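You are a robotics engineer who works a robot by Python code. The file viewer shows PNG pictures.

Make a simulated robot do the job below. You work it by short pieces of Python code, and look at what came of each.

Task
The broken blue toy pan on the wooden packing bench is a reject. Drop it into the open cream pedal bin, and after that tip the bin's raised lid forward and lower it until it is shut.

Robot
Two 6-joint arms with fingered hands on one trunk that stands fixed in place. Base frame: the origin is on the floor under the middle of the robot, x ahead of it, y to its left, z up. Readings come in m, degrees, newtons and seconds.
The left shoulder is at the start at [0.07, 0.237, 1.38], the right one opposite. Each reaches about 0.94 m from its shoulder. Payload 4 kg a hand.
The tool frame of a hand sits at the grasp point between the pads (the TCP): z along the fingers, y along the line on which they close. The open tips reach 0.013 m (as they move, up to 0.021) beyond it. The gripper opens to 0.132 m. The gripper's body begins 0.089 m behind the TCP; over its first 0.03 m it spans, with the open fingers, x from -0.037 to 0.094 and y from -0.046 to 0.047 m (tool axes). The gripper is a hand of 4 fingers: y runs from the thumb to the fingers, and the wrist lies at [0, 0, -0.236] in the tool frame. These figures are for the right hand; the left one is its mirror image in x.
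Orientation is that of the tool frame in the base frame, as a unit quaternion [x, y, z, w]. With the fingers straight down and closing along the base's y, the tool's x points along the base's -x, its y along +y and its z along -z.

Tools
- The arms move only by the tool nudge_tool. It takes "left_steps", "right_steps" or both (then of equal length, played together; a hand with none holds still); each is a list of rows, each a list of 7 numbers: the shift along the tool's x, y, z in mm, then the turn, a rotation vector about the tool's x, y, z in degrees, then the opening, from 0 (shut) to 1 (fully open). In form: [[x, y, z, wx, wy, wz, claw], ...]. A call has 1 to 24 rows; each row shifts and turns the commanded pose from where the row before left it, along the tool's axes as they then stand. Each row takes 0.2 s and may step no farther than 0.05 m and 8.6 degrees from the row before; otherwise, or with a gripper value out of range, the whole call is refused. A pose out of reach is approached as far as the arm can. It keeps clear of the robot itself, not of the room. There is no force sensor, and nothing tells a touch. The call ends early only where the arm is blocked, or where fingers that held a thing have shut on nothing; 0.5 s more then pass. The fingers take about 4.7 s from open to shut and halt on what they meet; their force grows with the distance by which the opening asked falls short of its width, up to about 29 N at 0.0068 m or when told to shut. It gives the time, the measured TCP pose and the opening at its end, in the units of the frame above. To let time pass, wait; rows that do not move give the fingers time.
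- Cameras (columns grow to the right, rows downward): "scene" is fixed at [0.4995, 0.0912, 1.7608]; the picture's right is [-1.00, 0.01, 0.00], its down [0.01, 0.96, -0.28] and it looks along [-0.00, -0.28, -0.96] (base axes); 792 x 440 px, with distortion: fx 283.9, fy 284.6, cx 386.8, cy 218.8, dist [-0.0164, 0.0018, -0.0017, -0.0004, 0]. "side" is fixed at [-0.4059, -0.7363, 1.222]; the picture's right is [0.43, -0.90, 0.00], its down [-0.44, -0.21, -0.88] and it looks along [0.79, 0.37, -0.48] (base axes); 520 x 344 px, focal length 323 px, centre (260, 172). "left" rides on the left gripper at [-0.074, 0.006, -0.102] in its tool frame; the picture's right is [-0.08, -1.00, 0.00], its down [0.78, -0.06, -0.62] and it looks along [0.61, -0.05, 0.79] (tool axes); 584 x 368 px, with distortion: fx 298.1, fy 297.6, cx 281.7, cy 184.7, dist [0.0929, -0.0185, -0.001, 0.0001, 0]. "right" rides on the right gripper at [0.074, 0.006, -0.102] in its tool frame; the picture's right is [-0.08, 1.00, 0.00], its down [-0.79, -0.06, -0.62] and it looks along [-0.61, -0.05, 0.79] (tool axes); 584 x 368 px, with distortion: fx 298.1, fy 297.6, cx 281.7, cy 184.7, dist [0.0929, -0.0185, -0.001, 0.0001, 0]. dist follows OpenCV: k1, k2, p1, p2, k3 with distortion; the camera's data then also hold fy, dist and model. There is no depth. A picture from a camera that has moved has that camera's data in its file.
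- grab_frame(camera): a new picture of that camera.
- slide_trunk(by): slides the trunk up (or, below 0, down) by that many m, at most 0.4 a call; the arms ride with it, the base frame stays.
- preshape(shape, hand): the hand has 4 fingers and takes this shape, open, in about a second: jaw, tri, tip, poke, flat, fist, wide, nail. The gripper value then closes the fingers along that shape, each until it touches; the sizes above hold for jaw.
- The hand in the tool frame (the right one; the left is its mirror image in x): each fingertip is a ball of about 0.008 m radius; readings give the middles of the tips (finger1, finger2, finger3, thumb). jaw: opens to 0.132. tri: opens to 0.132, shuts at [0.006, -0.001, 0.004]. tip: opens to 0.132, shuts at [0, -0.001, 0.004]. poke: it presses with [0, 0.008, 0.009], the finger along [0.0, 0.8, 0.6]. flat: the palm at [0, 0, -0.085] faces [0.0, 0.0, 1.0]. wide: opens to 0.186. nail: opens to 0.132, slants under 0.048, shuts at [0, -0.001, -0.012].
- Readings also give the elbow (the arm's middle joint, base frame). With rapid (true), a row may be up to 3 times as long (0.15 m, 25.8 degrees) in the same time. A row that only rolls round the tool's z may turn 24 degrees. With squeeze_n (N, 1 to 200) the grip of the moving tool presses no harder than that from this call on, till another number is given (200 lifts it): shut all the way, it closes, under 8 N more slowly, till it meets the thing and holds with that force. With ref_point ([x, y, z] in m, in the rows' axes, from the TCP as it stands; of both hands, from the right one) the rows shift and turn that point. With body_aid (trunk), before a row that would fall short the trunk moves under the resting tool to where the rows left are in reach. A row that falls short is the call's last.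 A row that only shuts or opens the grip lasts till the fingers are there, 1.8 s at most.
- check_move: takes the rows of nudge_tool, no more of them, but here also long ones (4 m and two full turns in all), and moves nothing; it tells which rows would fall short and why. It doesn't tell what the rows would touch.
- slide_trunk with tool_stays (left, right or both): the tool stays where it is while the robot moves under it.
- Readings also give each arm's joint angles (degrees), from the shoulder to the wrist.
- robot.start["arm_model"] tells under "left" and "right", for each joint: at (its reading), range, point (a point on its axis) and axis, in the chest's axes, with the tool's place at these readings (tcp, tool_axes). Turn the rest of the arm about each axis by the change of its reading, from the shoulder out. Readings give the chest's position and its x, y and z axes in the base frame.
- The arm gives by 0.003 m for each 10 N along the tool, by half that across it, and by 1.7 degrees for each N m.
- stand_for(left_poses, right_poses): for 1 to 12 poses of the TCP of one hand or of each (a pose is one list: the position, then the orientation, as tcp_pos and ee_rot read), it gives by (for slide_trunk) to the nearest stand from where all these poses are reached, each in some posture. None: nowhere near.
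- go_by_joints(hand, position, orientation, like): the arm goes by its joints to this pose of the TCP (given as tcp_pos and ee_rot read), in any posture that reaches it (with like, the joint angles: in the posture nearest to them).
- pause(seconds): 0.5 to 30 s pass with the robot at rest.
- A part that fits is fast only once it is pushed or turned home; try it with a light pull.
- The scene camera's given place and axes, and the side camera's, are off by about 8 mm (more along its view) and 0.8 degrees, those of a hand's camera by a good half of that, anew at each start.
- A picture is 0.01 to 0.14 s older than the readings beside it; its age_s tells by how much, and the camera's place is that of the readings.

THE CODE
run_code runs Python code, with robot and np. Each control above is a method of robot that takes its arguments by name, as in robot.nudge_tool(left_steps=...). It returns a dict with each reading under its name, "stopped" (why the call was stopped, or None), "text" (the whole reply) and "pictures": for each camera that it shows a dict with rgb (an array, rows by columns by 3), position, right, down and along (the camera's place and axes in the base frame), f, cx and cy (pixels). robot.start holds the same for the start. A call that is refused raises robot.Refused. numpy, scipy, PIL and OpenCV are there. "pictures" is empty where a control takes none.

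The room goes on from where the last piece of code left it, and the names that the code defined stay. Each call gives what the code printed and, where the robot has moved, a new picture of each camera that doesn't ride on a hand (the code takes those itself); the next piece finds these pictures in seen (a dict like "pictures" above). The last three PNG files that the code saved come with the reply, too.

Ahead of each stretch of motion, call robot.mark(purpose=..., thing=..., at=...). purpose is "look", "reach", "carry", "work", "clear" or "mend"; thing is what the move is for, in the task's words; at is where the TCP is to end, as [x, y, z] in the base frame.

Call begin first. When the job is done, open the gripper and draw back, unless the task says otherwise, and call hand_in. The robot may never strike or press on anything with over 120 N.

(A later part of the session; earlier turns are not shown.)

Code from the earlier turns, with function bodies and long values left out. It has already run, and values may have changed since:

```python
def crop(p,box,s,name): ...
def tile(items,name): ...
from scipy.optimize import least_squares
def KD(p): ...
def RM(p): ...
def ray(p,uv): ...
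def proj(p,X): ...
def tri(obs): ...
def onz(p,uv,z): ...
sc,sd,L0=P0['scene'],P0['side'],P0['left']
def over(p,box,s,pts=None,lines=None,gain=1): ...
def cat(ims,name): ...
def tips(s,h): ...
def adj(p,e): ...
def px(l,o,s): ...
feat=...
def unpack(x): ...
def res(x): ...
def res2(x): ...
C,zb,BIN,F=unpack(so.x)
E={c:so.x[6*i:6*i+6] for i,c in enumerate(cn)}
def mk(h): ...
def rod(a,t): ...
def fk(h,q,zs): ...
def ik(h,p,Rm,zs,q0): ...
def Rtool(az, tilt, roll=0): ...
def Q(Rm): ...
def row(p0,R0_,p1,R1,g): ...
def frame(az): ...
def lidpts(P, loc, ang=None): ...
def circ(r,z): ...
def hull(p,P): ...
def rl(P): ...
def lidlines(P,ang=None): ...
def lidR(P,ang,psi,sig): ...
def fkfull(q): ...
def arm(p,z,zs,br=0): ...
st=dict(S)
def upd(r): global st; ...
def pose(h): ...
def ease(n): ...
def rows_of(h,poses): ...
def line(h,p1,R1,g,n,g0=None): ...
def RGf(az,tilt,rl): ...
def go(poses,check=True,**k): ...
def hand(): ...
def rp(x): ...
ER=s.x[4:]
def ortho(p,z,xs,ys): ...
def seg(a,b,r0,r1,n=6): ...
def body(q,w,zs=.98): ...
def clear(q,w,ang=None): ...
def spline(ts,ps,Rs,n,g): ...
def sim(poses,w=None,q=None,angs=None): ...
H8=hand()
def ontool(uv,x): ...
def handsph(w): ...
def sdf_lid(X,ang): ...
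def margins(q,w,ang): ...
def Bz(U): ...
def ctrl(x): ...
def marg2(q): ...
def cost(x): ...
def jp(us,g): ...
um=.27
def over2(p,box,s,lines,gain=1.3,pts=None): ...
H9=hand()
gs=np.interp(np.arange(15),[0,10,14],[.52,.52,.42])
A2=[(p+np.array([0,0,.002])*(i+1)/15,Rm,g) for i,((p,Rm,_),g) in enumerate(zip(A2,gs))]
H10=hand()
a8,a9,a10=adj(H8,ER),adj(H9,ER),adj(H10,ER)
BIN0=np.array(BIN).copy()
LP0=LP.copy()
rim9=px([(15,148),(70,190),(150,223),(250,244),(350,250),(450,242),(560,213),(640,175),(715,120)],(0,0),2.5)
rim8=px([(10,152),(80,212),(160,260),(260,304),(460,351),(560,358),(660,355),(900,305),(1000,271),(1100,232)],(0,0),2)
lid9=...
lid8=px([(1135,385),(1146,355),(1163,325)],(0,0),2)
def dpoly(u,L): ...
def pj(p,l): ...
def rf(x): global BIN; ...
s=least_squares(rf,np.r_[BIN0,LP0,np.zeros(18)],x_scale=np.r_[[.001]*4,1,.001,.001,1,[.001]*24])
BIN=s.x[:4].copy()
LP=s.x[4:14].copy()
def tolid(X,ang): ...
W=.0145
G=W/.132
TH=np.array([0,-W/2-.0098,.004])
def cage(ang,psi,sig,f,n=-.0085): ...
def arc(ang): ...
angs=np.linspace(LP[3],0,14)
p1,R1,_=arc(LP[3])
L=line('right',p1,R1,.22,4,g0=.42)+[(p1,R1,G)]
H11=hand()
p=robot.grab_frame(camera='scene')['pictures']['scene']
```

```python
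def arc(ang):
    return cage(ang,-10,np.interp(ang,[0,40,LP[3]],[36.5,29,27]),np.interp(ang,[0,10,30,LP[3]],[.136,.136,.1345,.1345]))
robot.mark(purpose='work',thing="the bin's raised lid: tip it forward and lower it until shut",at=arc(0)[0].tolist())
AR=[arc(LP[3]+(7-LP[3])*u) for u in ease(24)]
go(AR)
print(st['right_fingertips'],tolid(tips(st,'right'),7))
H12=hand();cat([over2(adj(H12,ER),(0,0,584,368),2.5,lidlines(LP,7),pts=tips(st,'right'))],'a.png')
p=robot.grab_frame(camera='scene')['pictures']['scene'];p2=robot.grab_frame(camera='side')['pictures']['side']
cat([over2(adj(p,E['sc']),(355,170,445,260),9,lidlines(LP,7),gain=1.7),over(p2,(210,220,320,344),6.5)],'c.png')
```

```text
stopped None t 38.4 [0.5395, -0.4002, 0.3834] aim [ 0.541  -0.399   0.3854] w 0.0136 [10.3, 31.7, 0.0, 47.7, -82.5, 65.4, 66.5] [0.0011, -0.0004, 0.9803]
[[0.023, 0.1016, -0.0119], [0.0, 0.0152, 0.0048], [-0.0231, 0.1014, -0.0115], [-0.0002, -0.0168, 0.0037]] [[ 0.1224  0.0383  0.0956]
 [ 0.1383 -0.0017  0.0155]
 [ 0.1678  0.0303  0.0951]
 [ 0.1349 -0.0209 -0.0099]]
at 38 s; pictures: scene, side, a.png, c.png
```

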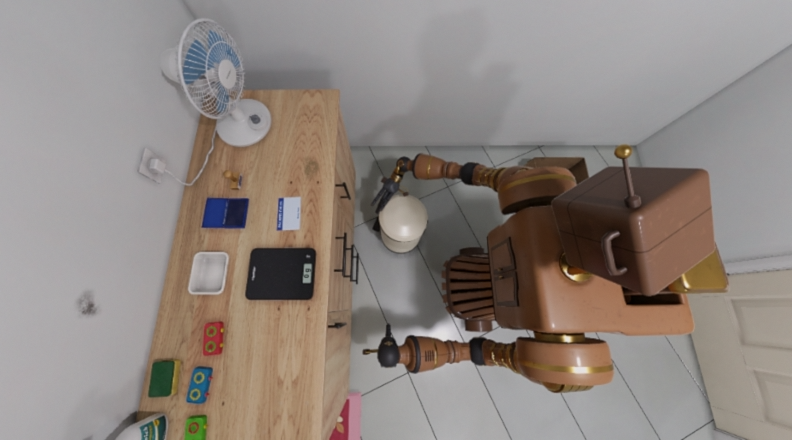

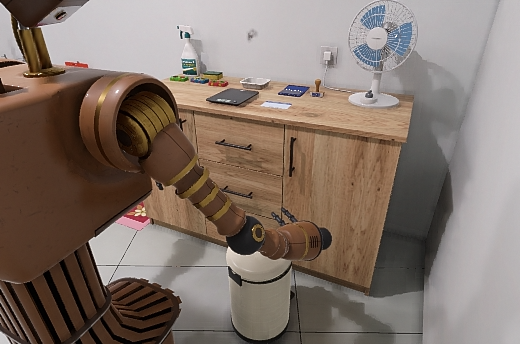

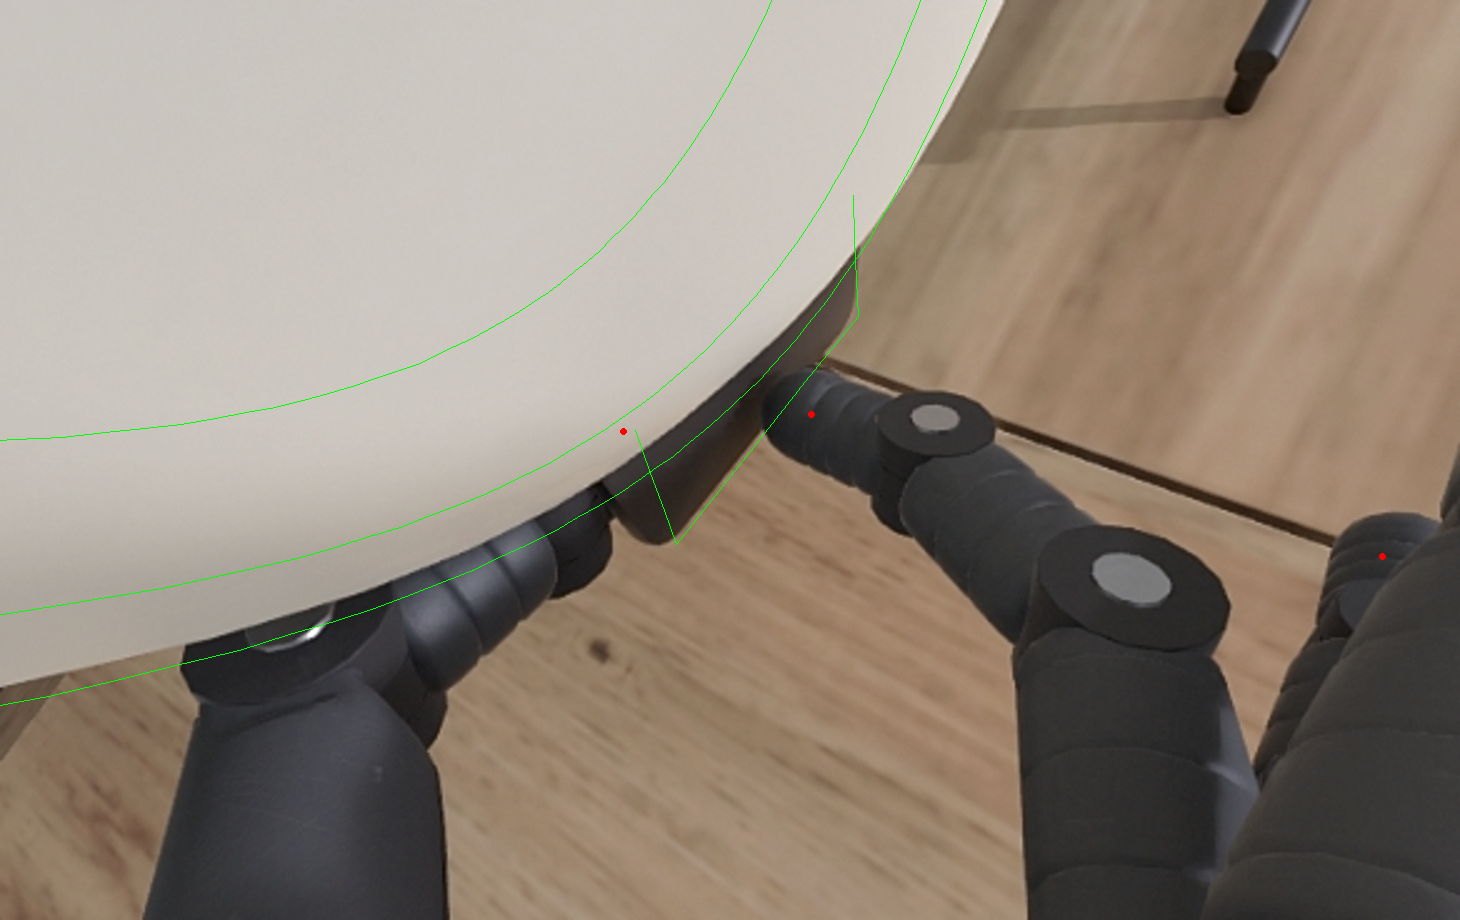

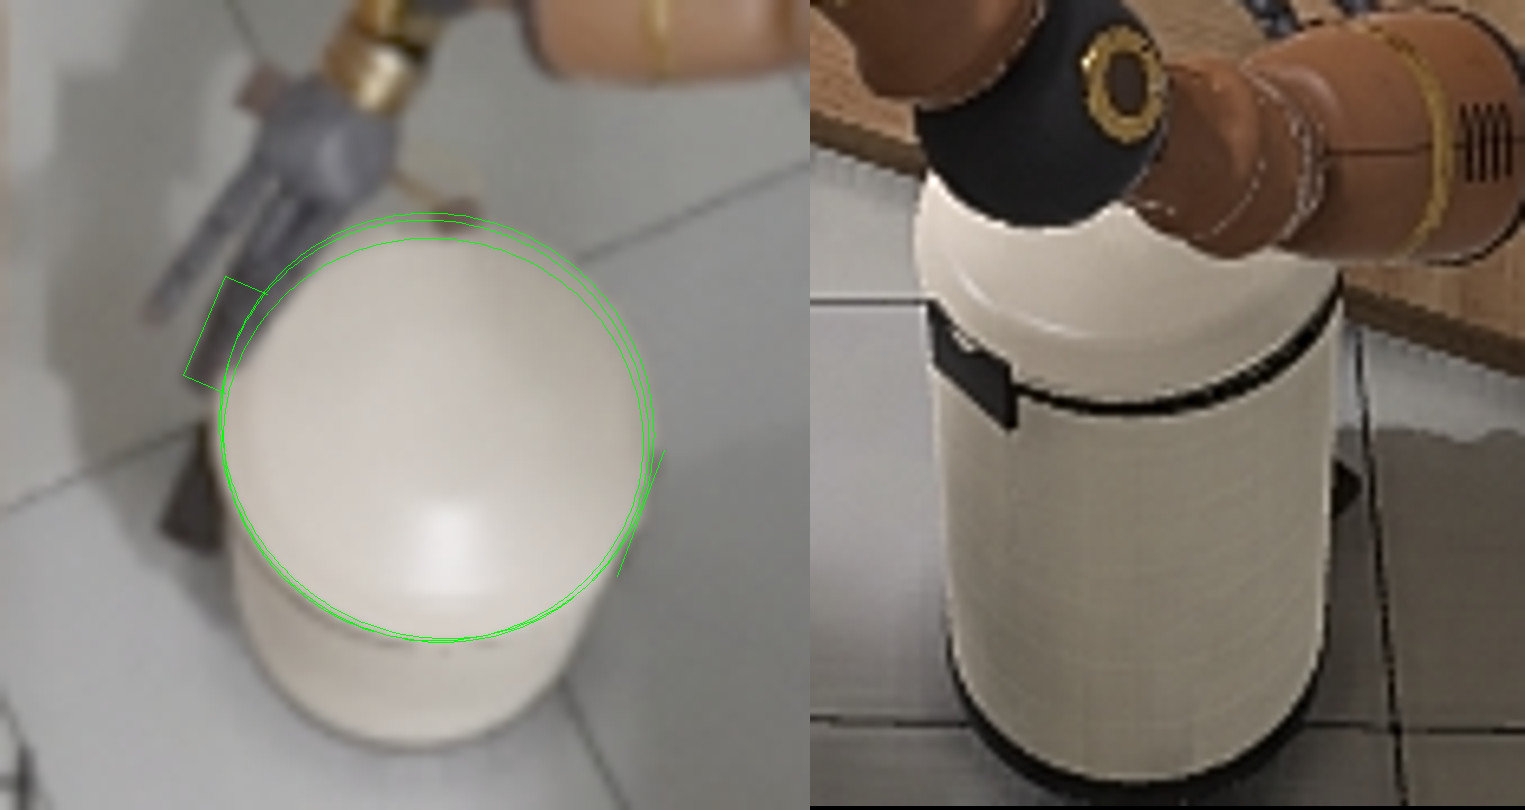

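```python
AR=[]
for u,g in zip(ease(6),[G,G,G,G,.14,.17]):
    an=6.6*(1-u);p,Rm,_=cage(an,-10,np.interp(an,[0,7],[36.5,35.2]),np.interp(an,[0,3,6.6],[.137,.137,.1355]));AR.append((p,Rm,g))
go(AR)
print(st['right_fingertips'],tolid(tips(st,'right'),0))
H13=hand();cat([over2(adj(H13,ER),(0,0,584,368),2.5,lidlines(LP,0),pts=tips(st,'right'))],'a.png')
p=robot.grab_frame(camera='scene')['pictures']['scene'];p2=robot.grab_frame(camera='side')['pictures']['side']
cat([over(p,(355,170,445,260),9,gain=1.7),over(p2,(210,220,320,344),6.5)],'c.png')
```

```text
stopped None t 40.0 [0.5443, -0.3988, 0.3532] aim [ 0.5446 -0.4     0.3531] w 0.0238 [22.0, 28.8, 0.0, 28.2, -89.6, 70.4, 63.5] [0.0011, -0.0003, 0.9803]
[[0.023, 0.1016, -0.0119], [0.0008, 0.02, 0.005], [-0.0231, 0.1014, -0.0115], [-0.0002, -0.0219, 0.0032]] [[ 0.1236  0.0431  0.0963]
 [ 0.1394  0.0047  0.0208]
 [ 0.169   0.0355  0.0958]
 [ 0.1358 -0.0216 -0.0118]]
at 40 s; pictures: scene, side, a.png, c.png
```

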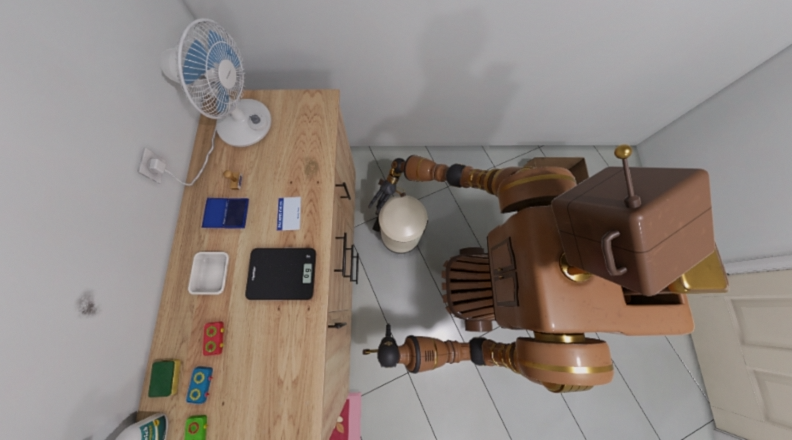

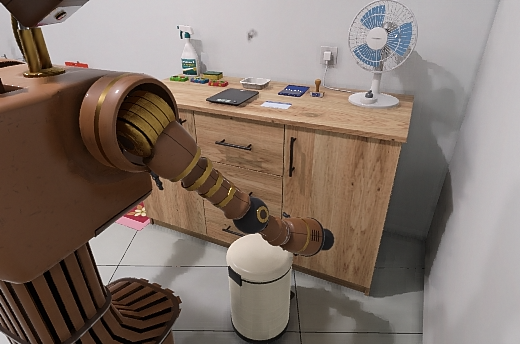

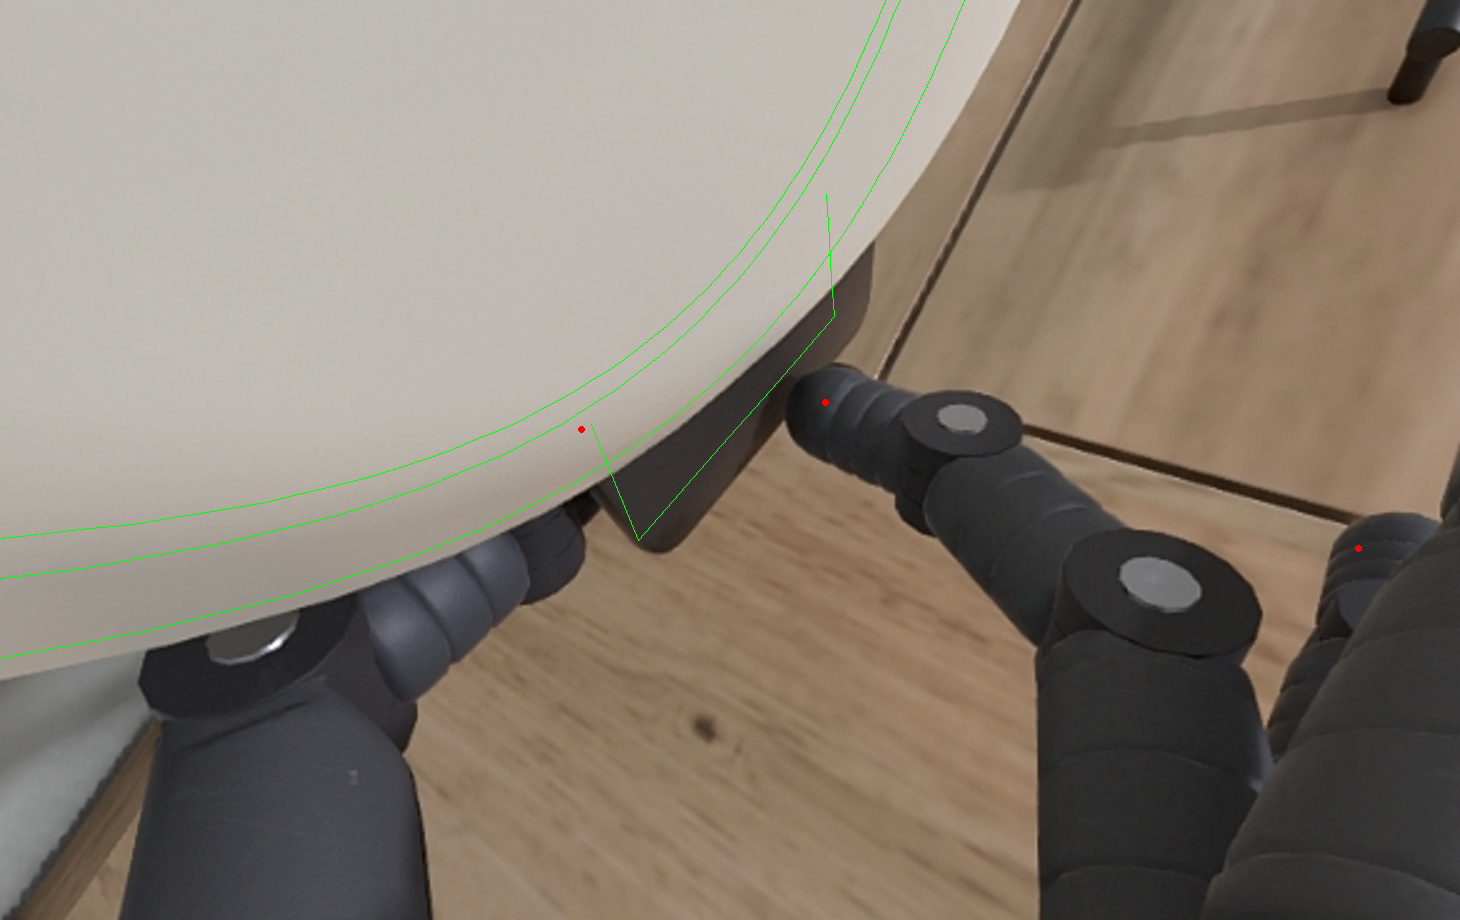

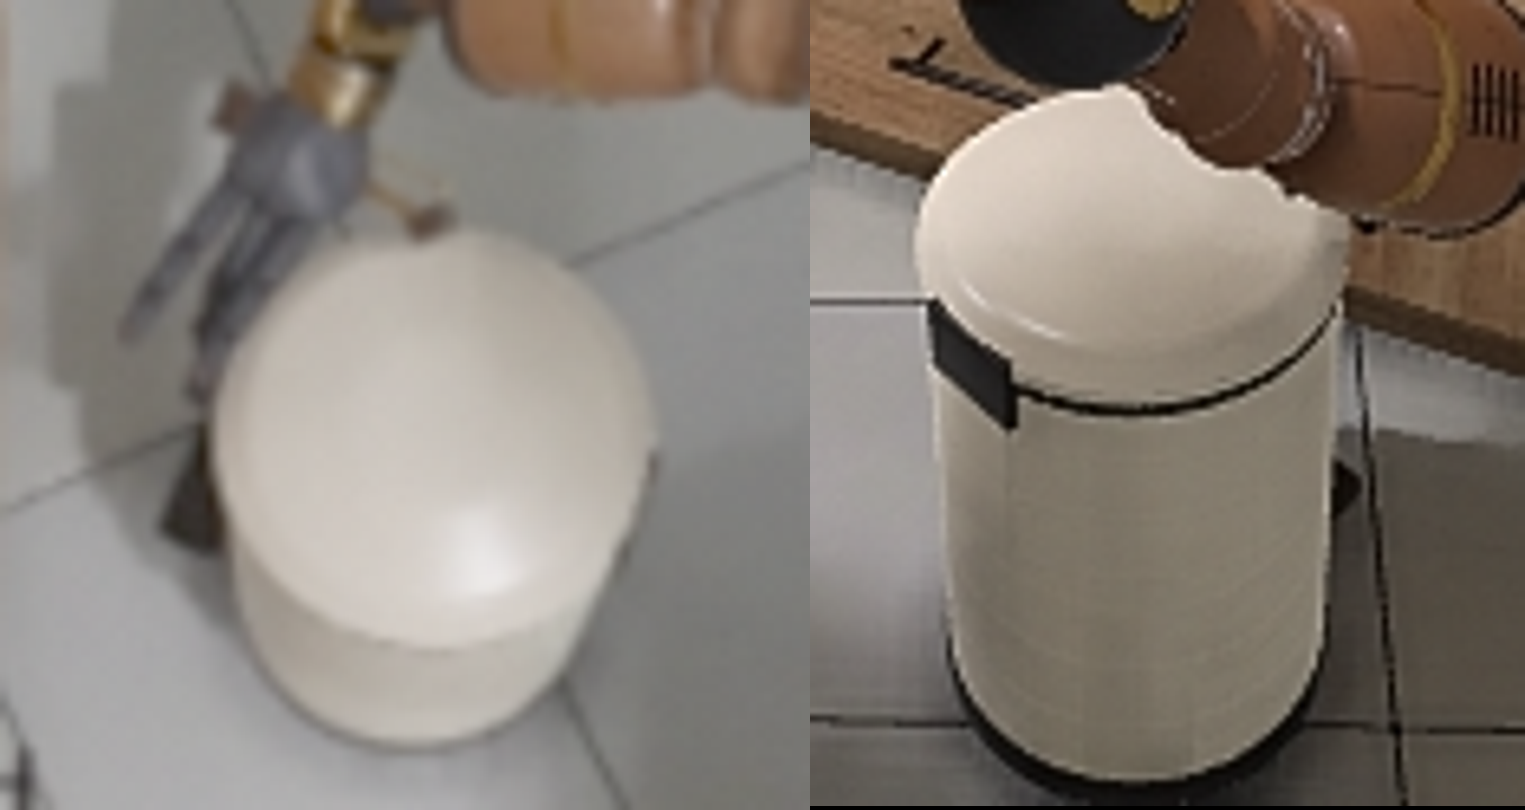

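```python
def avg(cam,n=6):
    ps=[robot.grab_frame(camera=cam)['pictures'][cam] for _ in range(n)];p=dict(ps[-1]);p['rgb']=np.mean([q['rgb'] for q in ps],0).astype(np.uint8);return p
p2=avg('side');H14=hand();print(H13['position'],H14['position'],H13['along'],H14['along'])
cat([over(p2,(220,240,300,295),10),over2(adj(p2,E['sd']),(220,240,300,295),10,lidlines(LP,0)[:1],gain=1)],'a.png')
cat([over(H13,(190,110,390,260),4,gain=1.9),over2(adj(H14,ER),(190,110,390,260),4,lidlines(LP,0)[3:4],gain=1.9)],'b.png')
for nm,H,an in(('H11',H11,LP[3]),('H12',H12,7),('H13',H13,0),('H14',H14,0)):
    uv={'H11':(671,542),'H12':(660,546)}.get(nm,(658,552))
    o,d=ray(adj(H,ER),np.array(uv)/2.5);A,Bb=tolid(np.array([o,o+d]),an);d=Bb-A;print(nm,A+d*(-LP[8]-A[1])/d[1])
```

```text
[ 0.4398 -0.4279  0.4194] [ 0.4398 -0.4279  0.4194] [ 0.8384  0.1944 -0.5093] [ 0.8384  0.1944 -0.5093]
H11 [ 0.1446 -0.0318  0.0067]
H12 [ 0.1471 -0.0318  0.0027]
H13 [ 0.1446 -0.0318  0.0109]
H14 [ 0.1446 -0.0318  0.0109]
at 40 s; pictures: a.png, b.png
```

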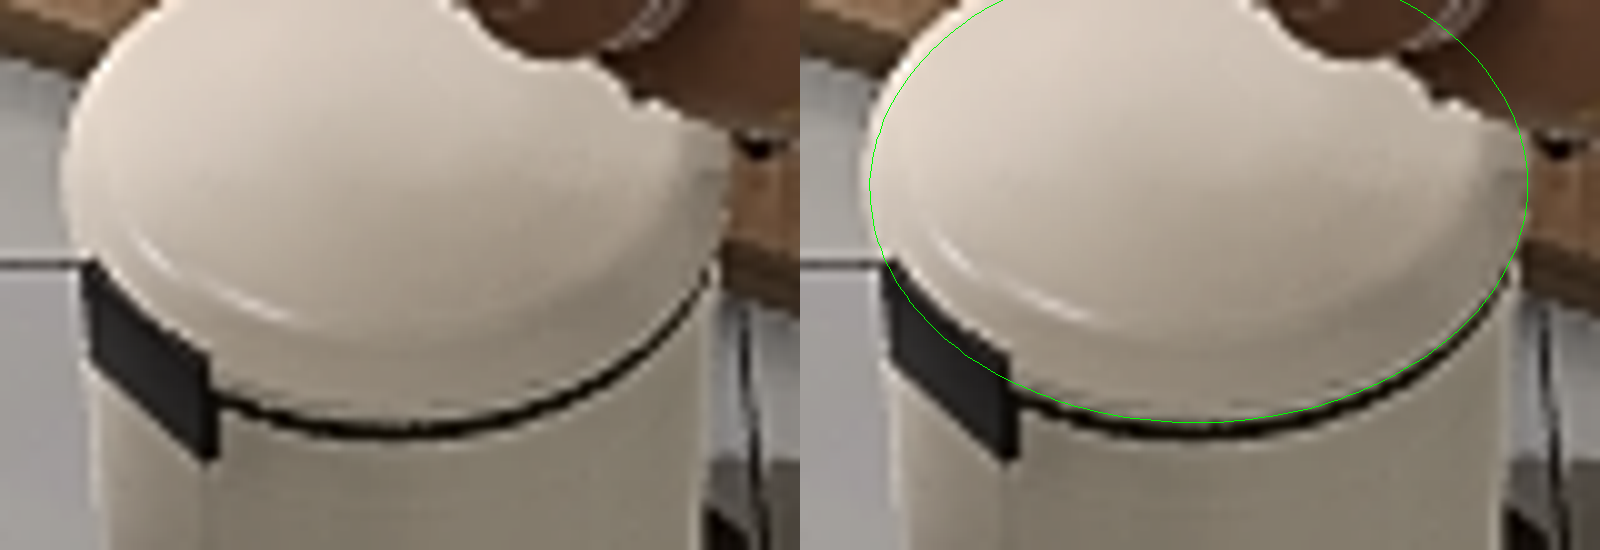

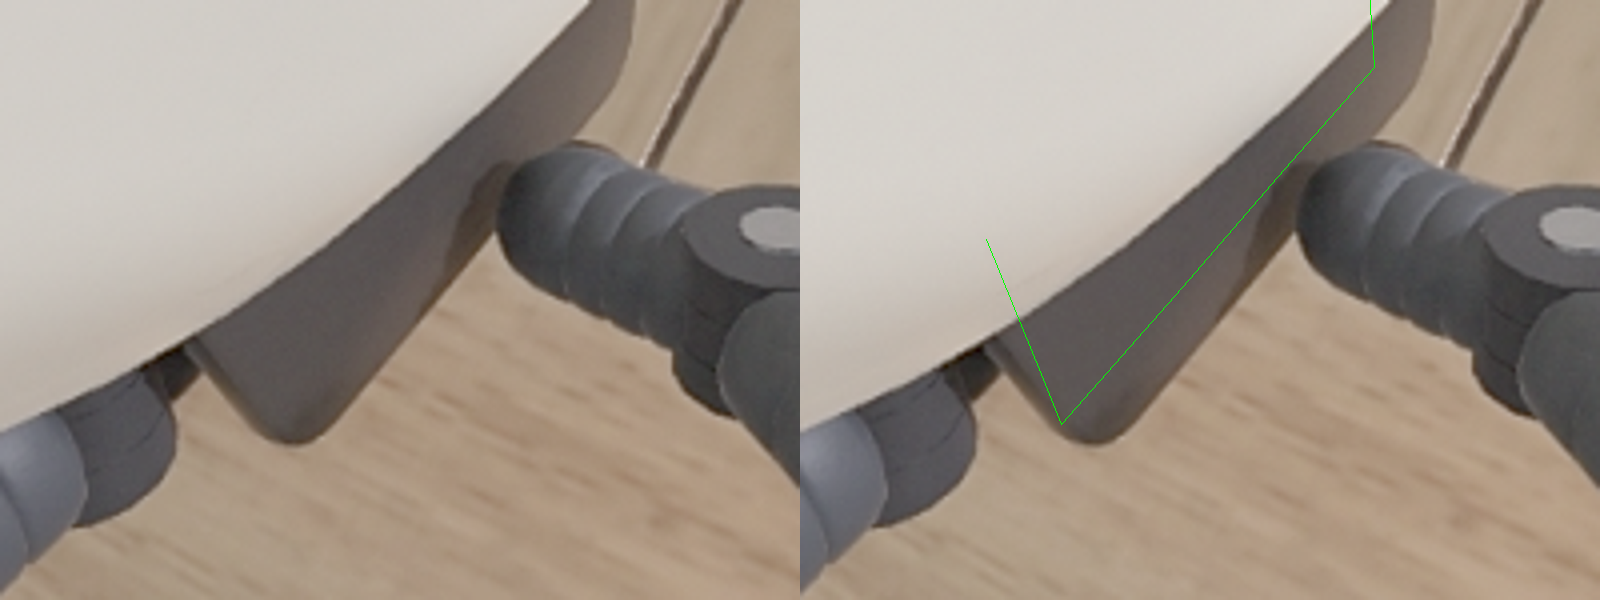

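```python
f_,a_=frame(LP[0]);p0,Rc=pose('right');up=np.array([0,0,1.])
pe=p0-.135*a_+.0*f_+.125*up
n=16
OUT=spline([0,.3,.6,1],[p0,p0-.04*a_+.006*f_+.004*up,p0-.088*a_+.007*f_+.04*up,pe],[Rc,lidR(LP,0,-10,43),lidR(LP,0,-10,51),lidR(LP,0,-10,58)],n,np.minimum(1,.2+.053*np.arange(1,n+1)))
sim(OUT,angs=[.5]*n)
print('slow fingers');q=st['right_joint angles']
for i,(p,Rm,g) in enumerate(OUT[:10]):
    q,e=ik('right',p,Rm,.98,q);print(i,clear(q,.024+.004*i,.5))
print(robot.check_move(right_steps=rows_of('right',OUT))['text'])
```

```text
0 [ 0.544 -0.402  0.353] [ 22.  29.   0.  28. -90.  70.  64.] 0.0 lid 5(finger) bench 93(spare) bin 5(thumb)
1 [ 0.543 -0.408  0.353] [ 22.  29.   0.  28. -91.  70.  64.] 0.0 lid 8(finger) bench 93(spare) bin 8(thumb)
2 [ 0.541 -0.414  0.352] [ 22.  30.   0.  29. -92.  70.  65.] 0.0 lid 10(finger) bench 94(spare) bin 11(thumb)
3 [ 0.539 -0.423  0.353] [ 22.  30.   0.  29. -93.  70.  66.] 0.0 lid 13(finger) bench 95(spare) bin 16(thumb)
4 [ 0.537 -0.432  0.355] [ 21.  31.   0.  31. -94.  70.  68.] 0.0 lid 17(finger) bench 96(spare) bin 22(thumb)
5 [ 0.533 -0.444  0.36 ] [ 20.  32.   0.  35. -95.  70.  70.] 0.0 lid 24(finger) bench 98(spare) bin 30(thumb)
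6 [ 0.529 -0.456  0.367] [ 18.  34.   0.  39. -97.  70.  74.] 0.0 lid 32(finger) bench 100(spare) bin 39(thumb)
7 [ 0.524 -0.469  0.378] [ 16.  36.   0.  44. -98.  70.  78.] 0.0 lid 44(finger) bench 104(spare) bin 49(thumb)
8 [ 0.519 -0.481  0.39 ] [ 13.  38.   0.  48. -99.  71.  82.] 0.0 lid 58(thumb) bench 107(spare) bin 61(thumb)
9 [ 0.514 -0.491  0.405] [ 11.  40.   0.  53. -99.  72.  85.] 0.0 lid 69(thumb) bench 111(spare) bin 74(thumb)
10 [ 0.51 -0.5   0.42] [ 10.  42.   0.  57. -99.  72.  88.] 0.0 lid 80(thumb) bench 115(spare) bin 87(thumb)
11 [ 0.505 -0.507  0.435] [  8.  44.   0.  60. -99.  73.  91.] 0.0 lid 92(thumb) bench 118(spare) bin 100(thumb)
12 [ 0.502 -0.513  0.449] [  6.  46.   0.  63. -98.  73.  94.] 0.0 lid 103(thumb) bench 121(spare) bin 113(thumb)
13 [ 0.498 -0.518  0.462] [  5.  48.   0.  66. -97.  73.  96.] 0.0 lid 114(thumb) bench 124(spare) bin 125(thumb)
14 [ 0.496 -0.522  0.471] [  4.  50.   0.  68. -97.  73.  97.] 0.0 lid 124(thumb) bench 126(spare) bin 134(thumb)
15 [ 0.494 -0.524  0.478] [  4.  51.   0.  69. -96.  74.  98.] 0.0 lid 129(thumb) bench 128(spare) bin 141(thumb)
slow fingers
0 lid 2(finger) bench 95(spare) bin 5(thumb)
1 lid 3(finger) bench 94(spare) bin 8(thumb)
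2 lid 4(finger) bench 95(spare) bin 11(thumb)
3 lid 6(finger) bench 95(spare) bin 15(thumb)
4 lid 9(finger) bench 97(spare) bin 20(thumb)
5 lid 15(finger) bench 99(spare) bin 27(thumb)
6 lid 24(finger) bench 101(spare) bin 35(thumb)
7 lid 38(finger) bench 105(spare) bin 45(thumb)
8 lid 52(thumb) bench 108(spare) bin 56(thumb)
9 lid 62(thumb) bench 112(spare) bin 69(thumb)
every row is in reach
right fingertips at the last pose, as now bent (base frame): [[0.516, -0.446, 0.542], [0.503, -0.51, 0.484], [0.555, -0.47, 0.542], [0.484, -0.54, 0.464]]
at 40 s; pictures: scene, side
```

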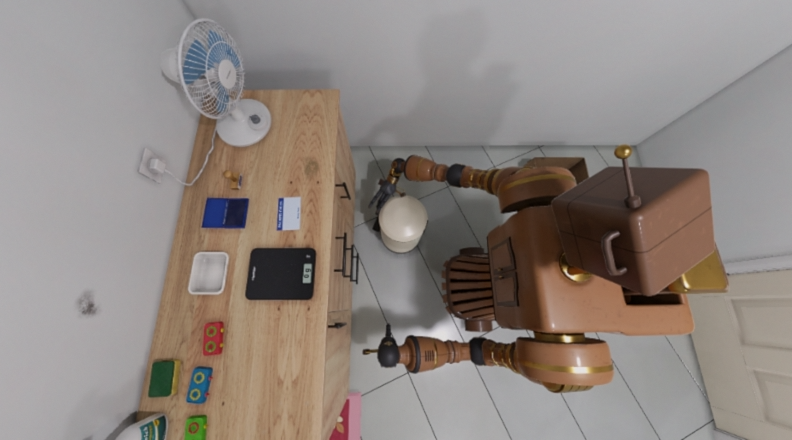

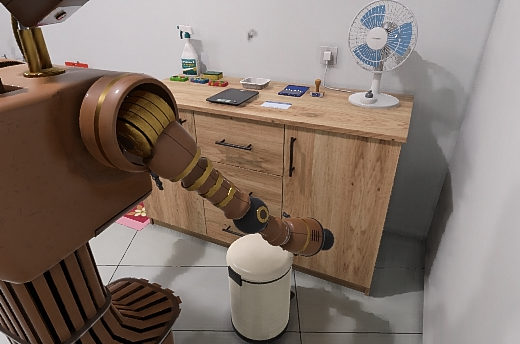

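```python
robot.mark(purpose='clear',thing="the bin's shut lid",at=pe.tolist())
go(OUT,squeeze_n=200)
H15=hand();cat([over2(adj(H15,ER),(0,0,584,368),2.5,lidlines(LP,0)[3:4])],'a.png')
p=avg('scene');p2=avg('side')
cat([over(sd,(205,220,315,344),6),over(p2,(205,220,315,344),6)],'b.png')
cat([over(sc,(130,10,460,440),2.2),over(p,(130,10,460,440),2.2)],'c.png')
```

```text
stopped None t 43.7 [0.4932, -0.5256, 0.4775] aim [ 0.4942 -0.5241  0.4782] w 0.1319 [3.1, 50.8, 0.0, 69.1, -95.9, 73.2, 97.8] [0.001, -0.0003, 0.9803]
at 44 s; pictures: scene, side, a.png, b.png, c.png
```

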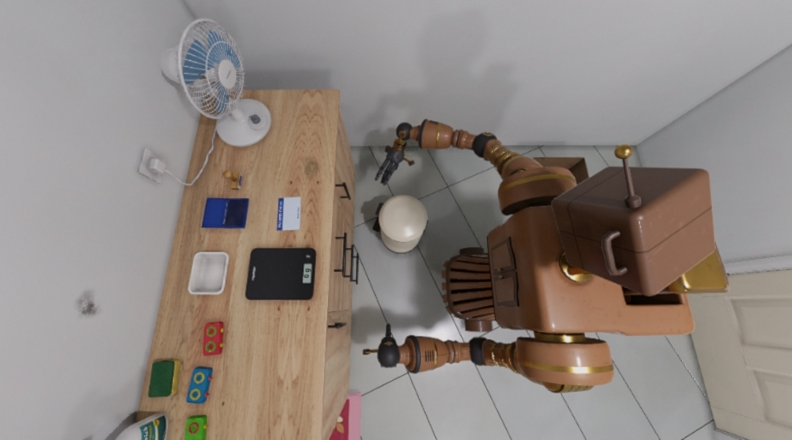

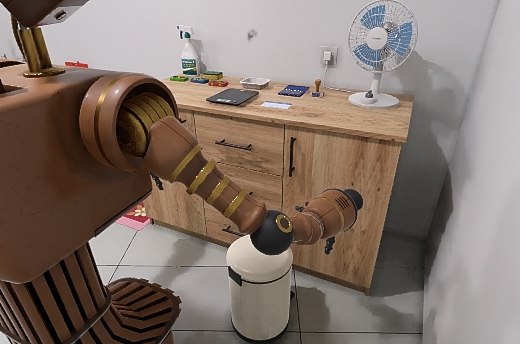

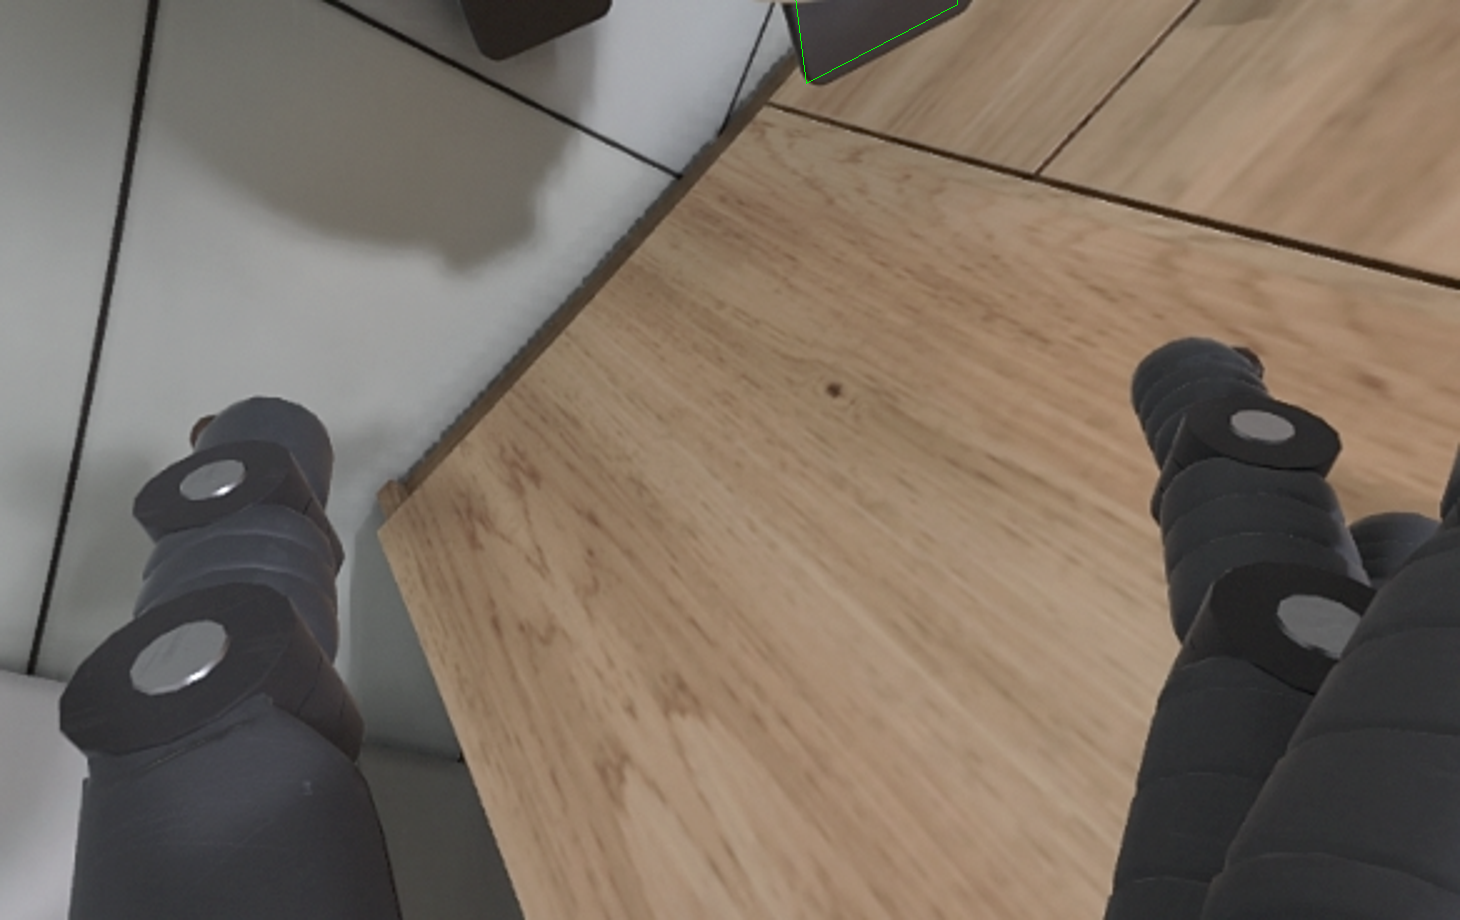

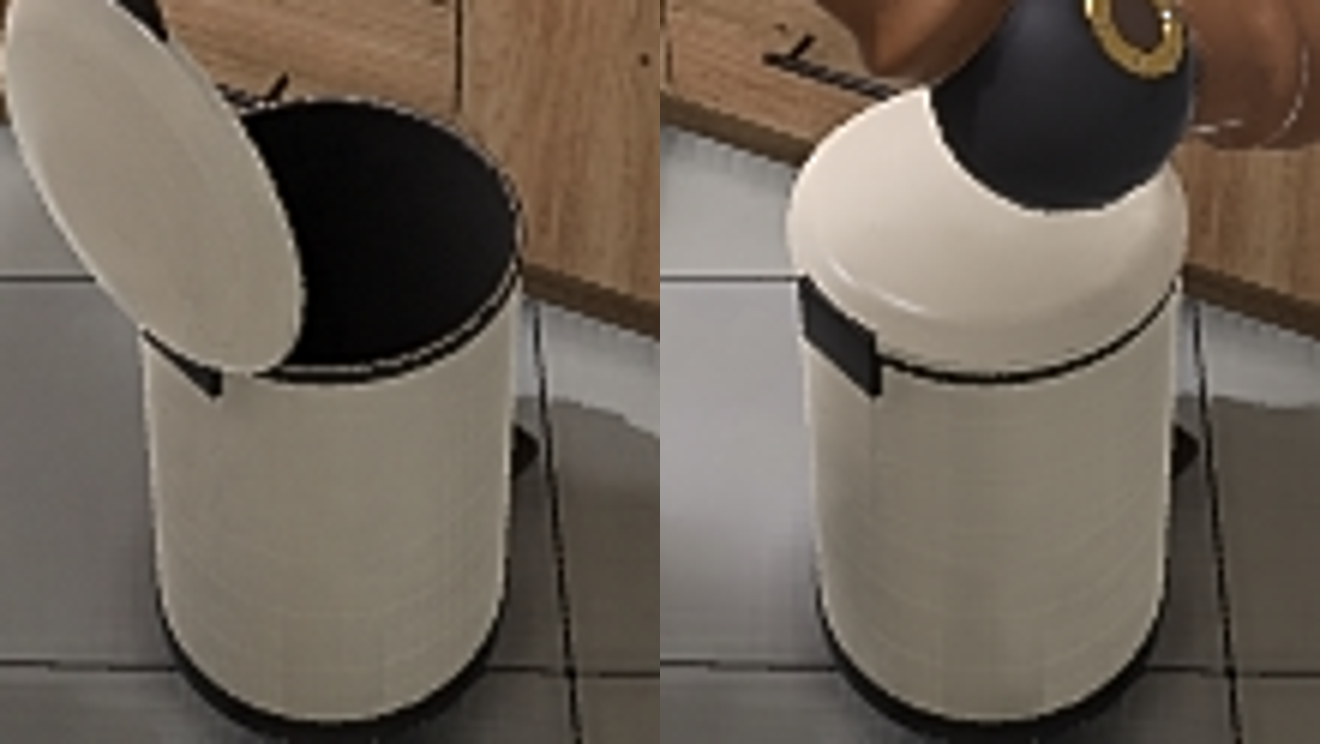

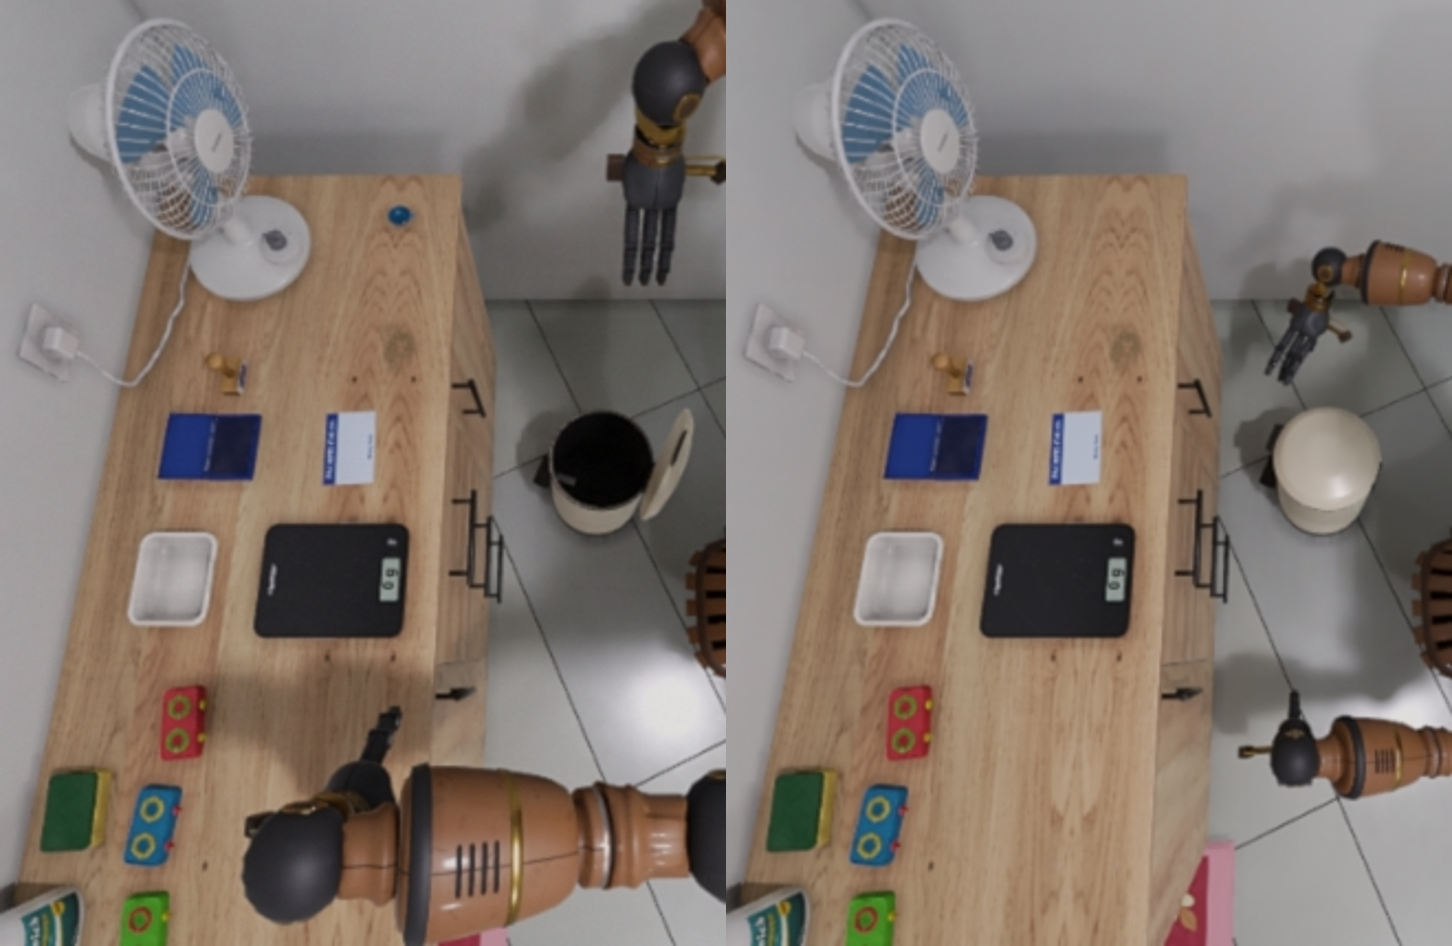

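Request:
hand_in()

```text
Handed in.
```

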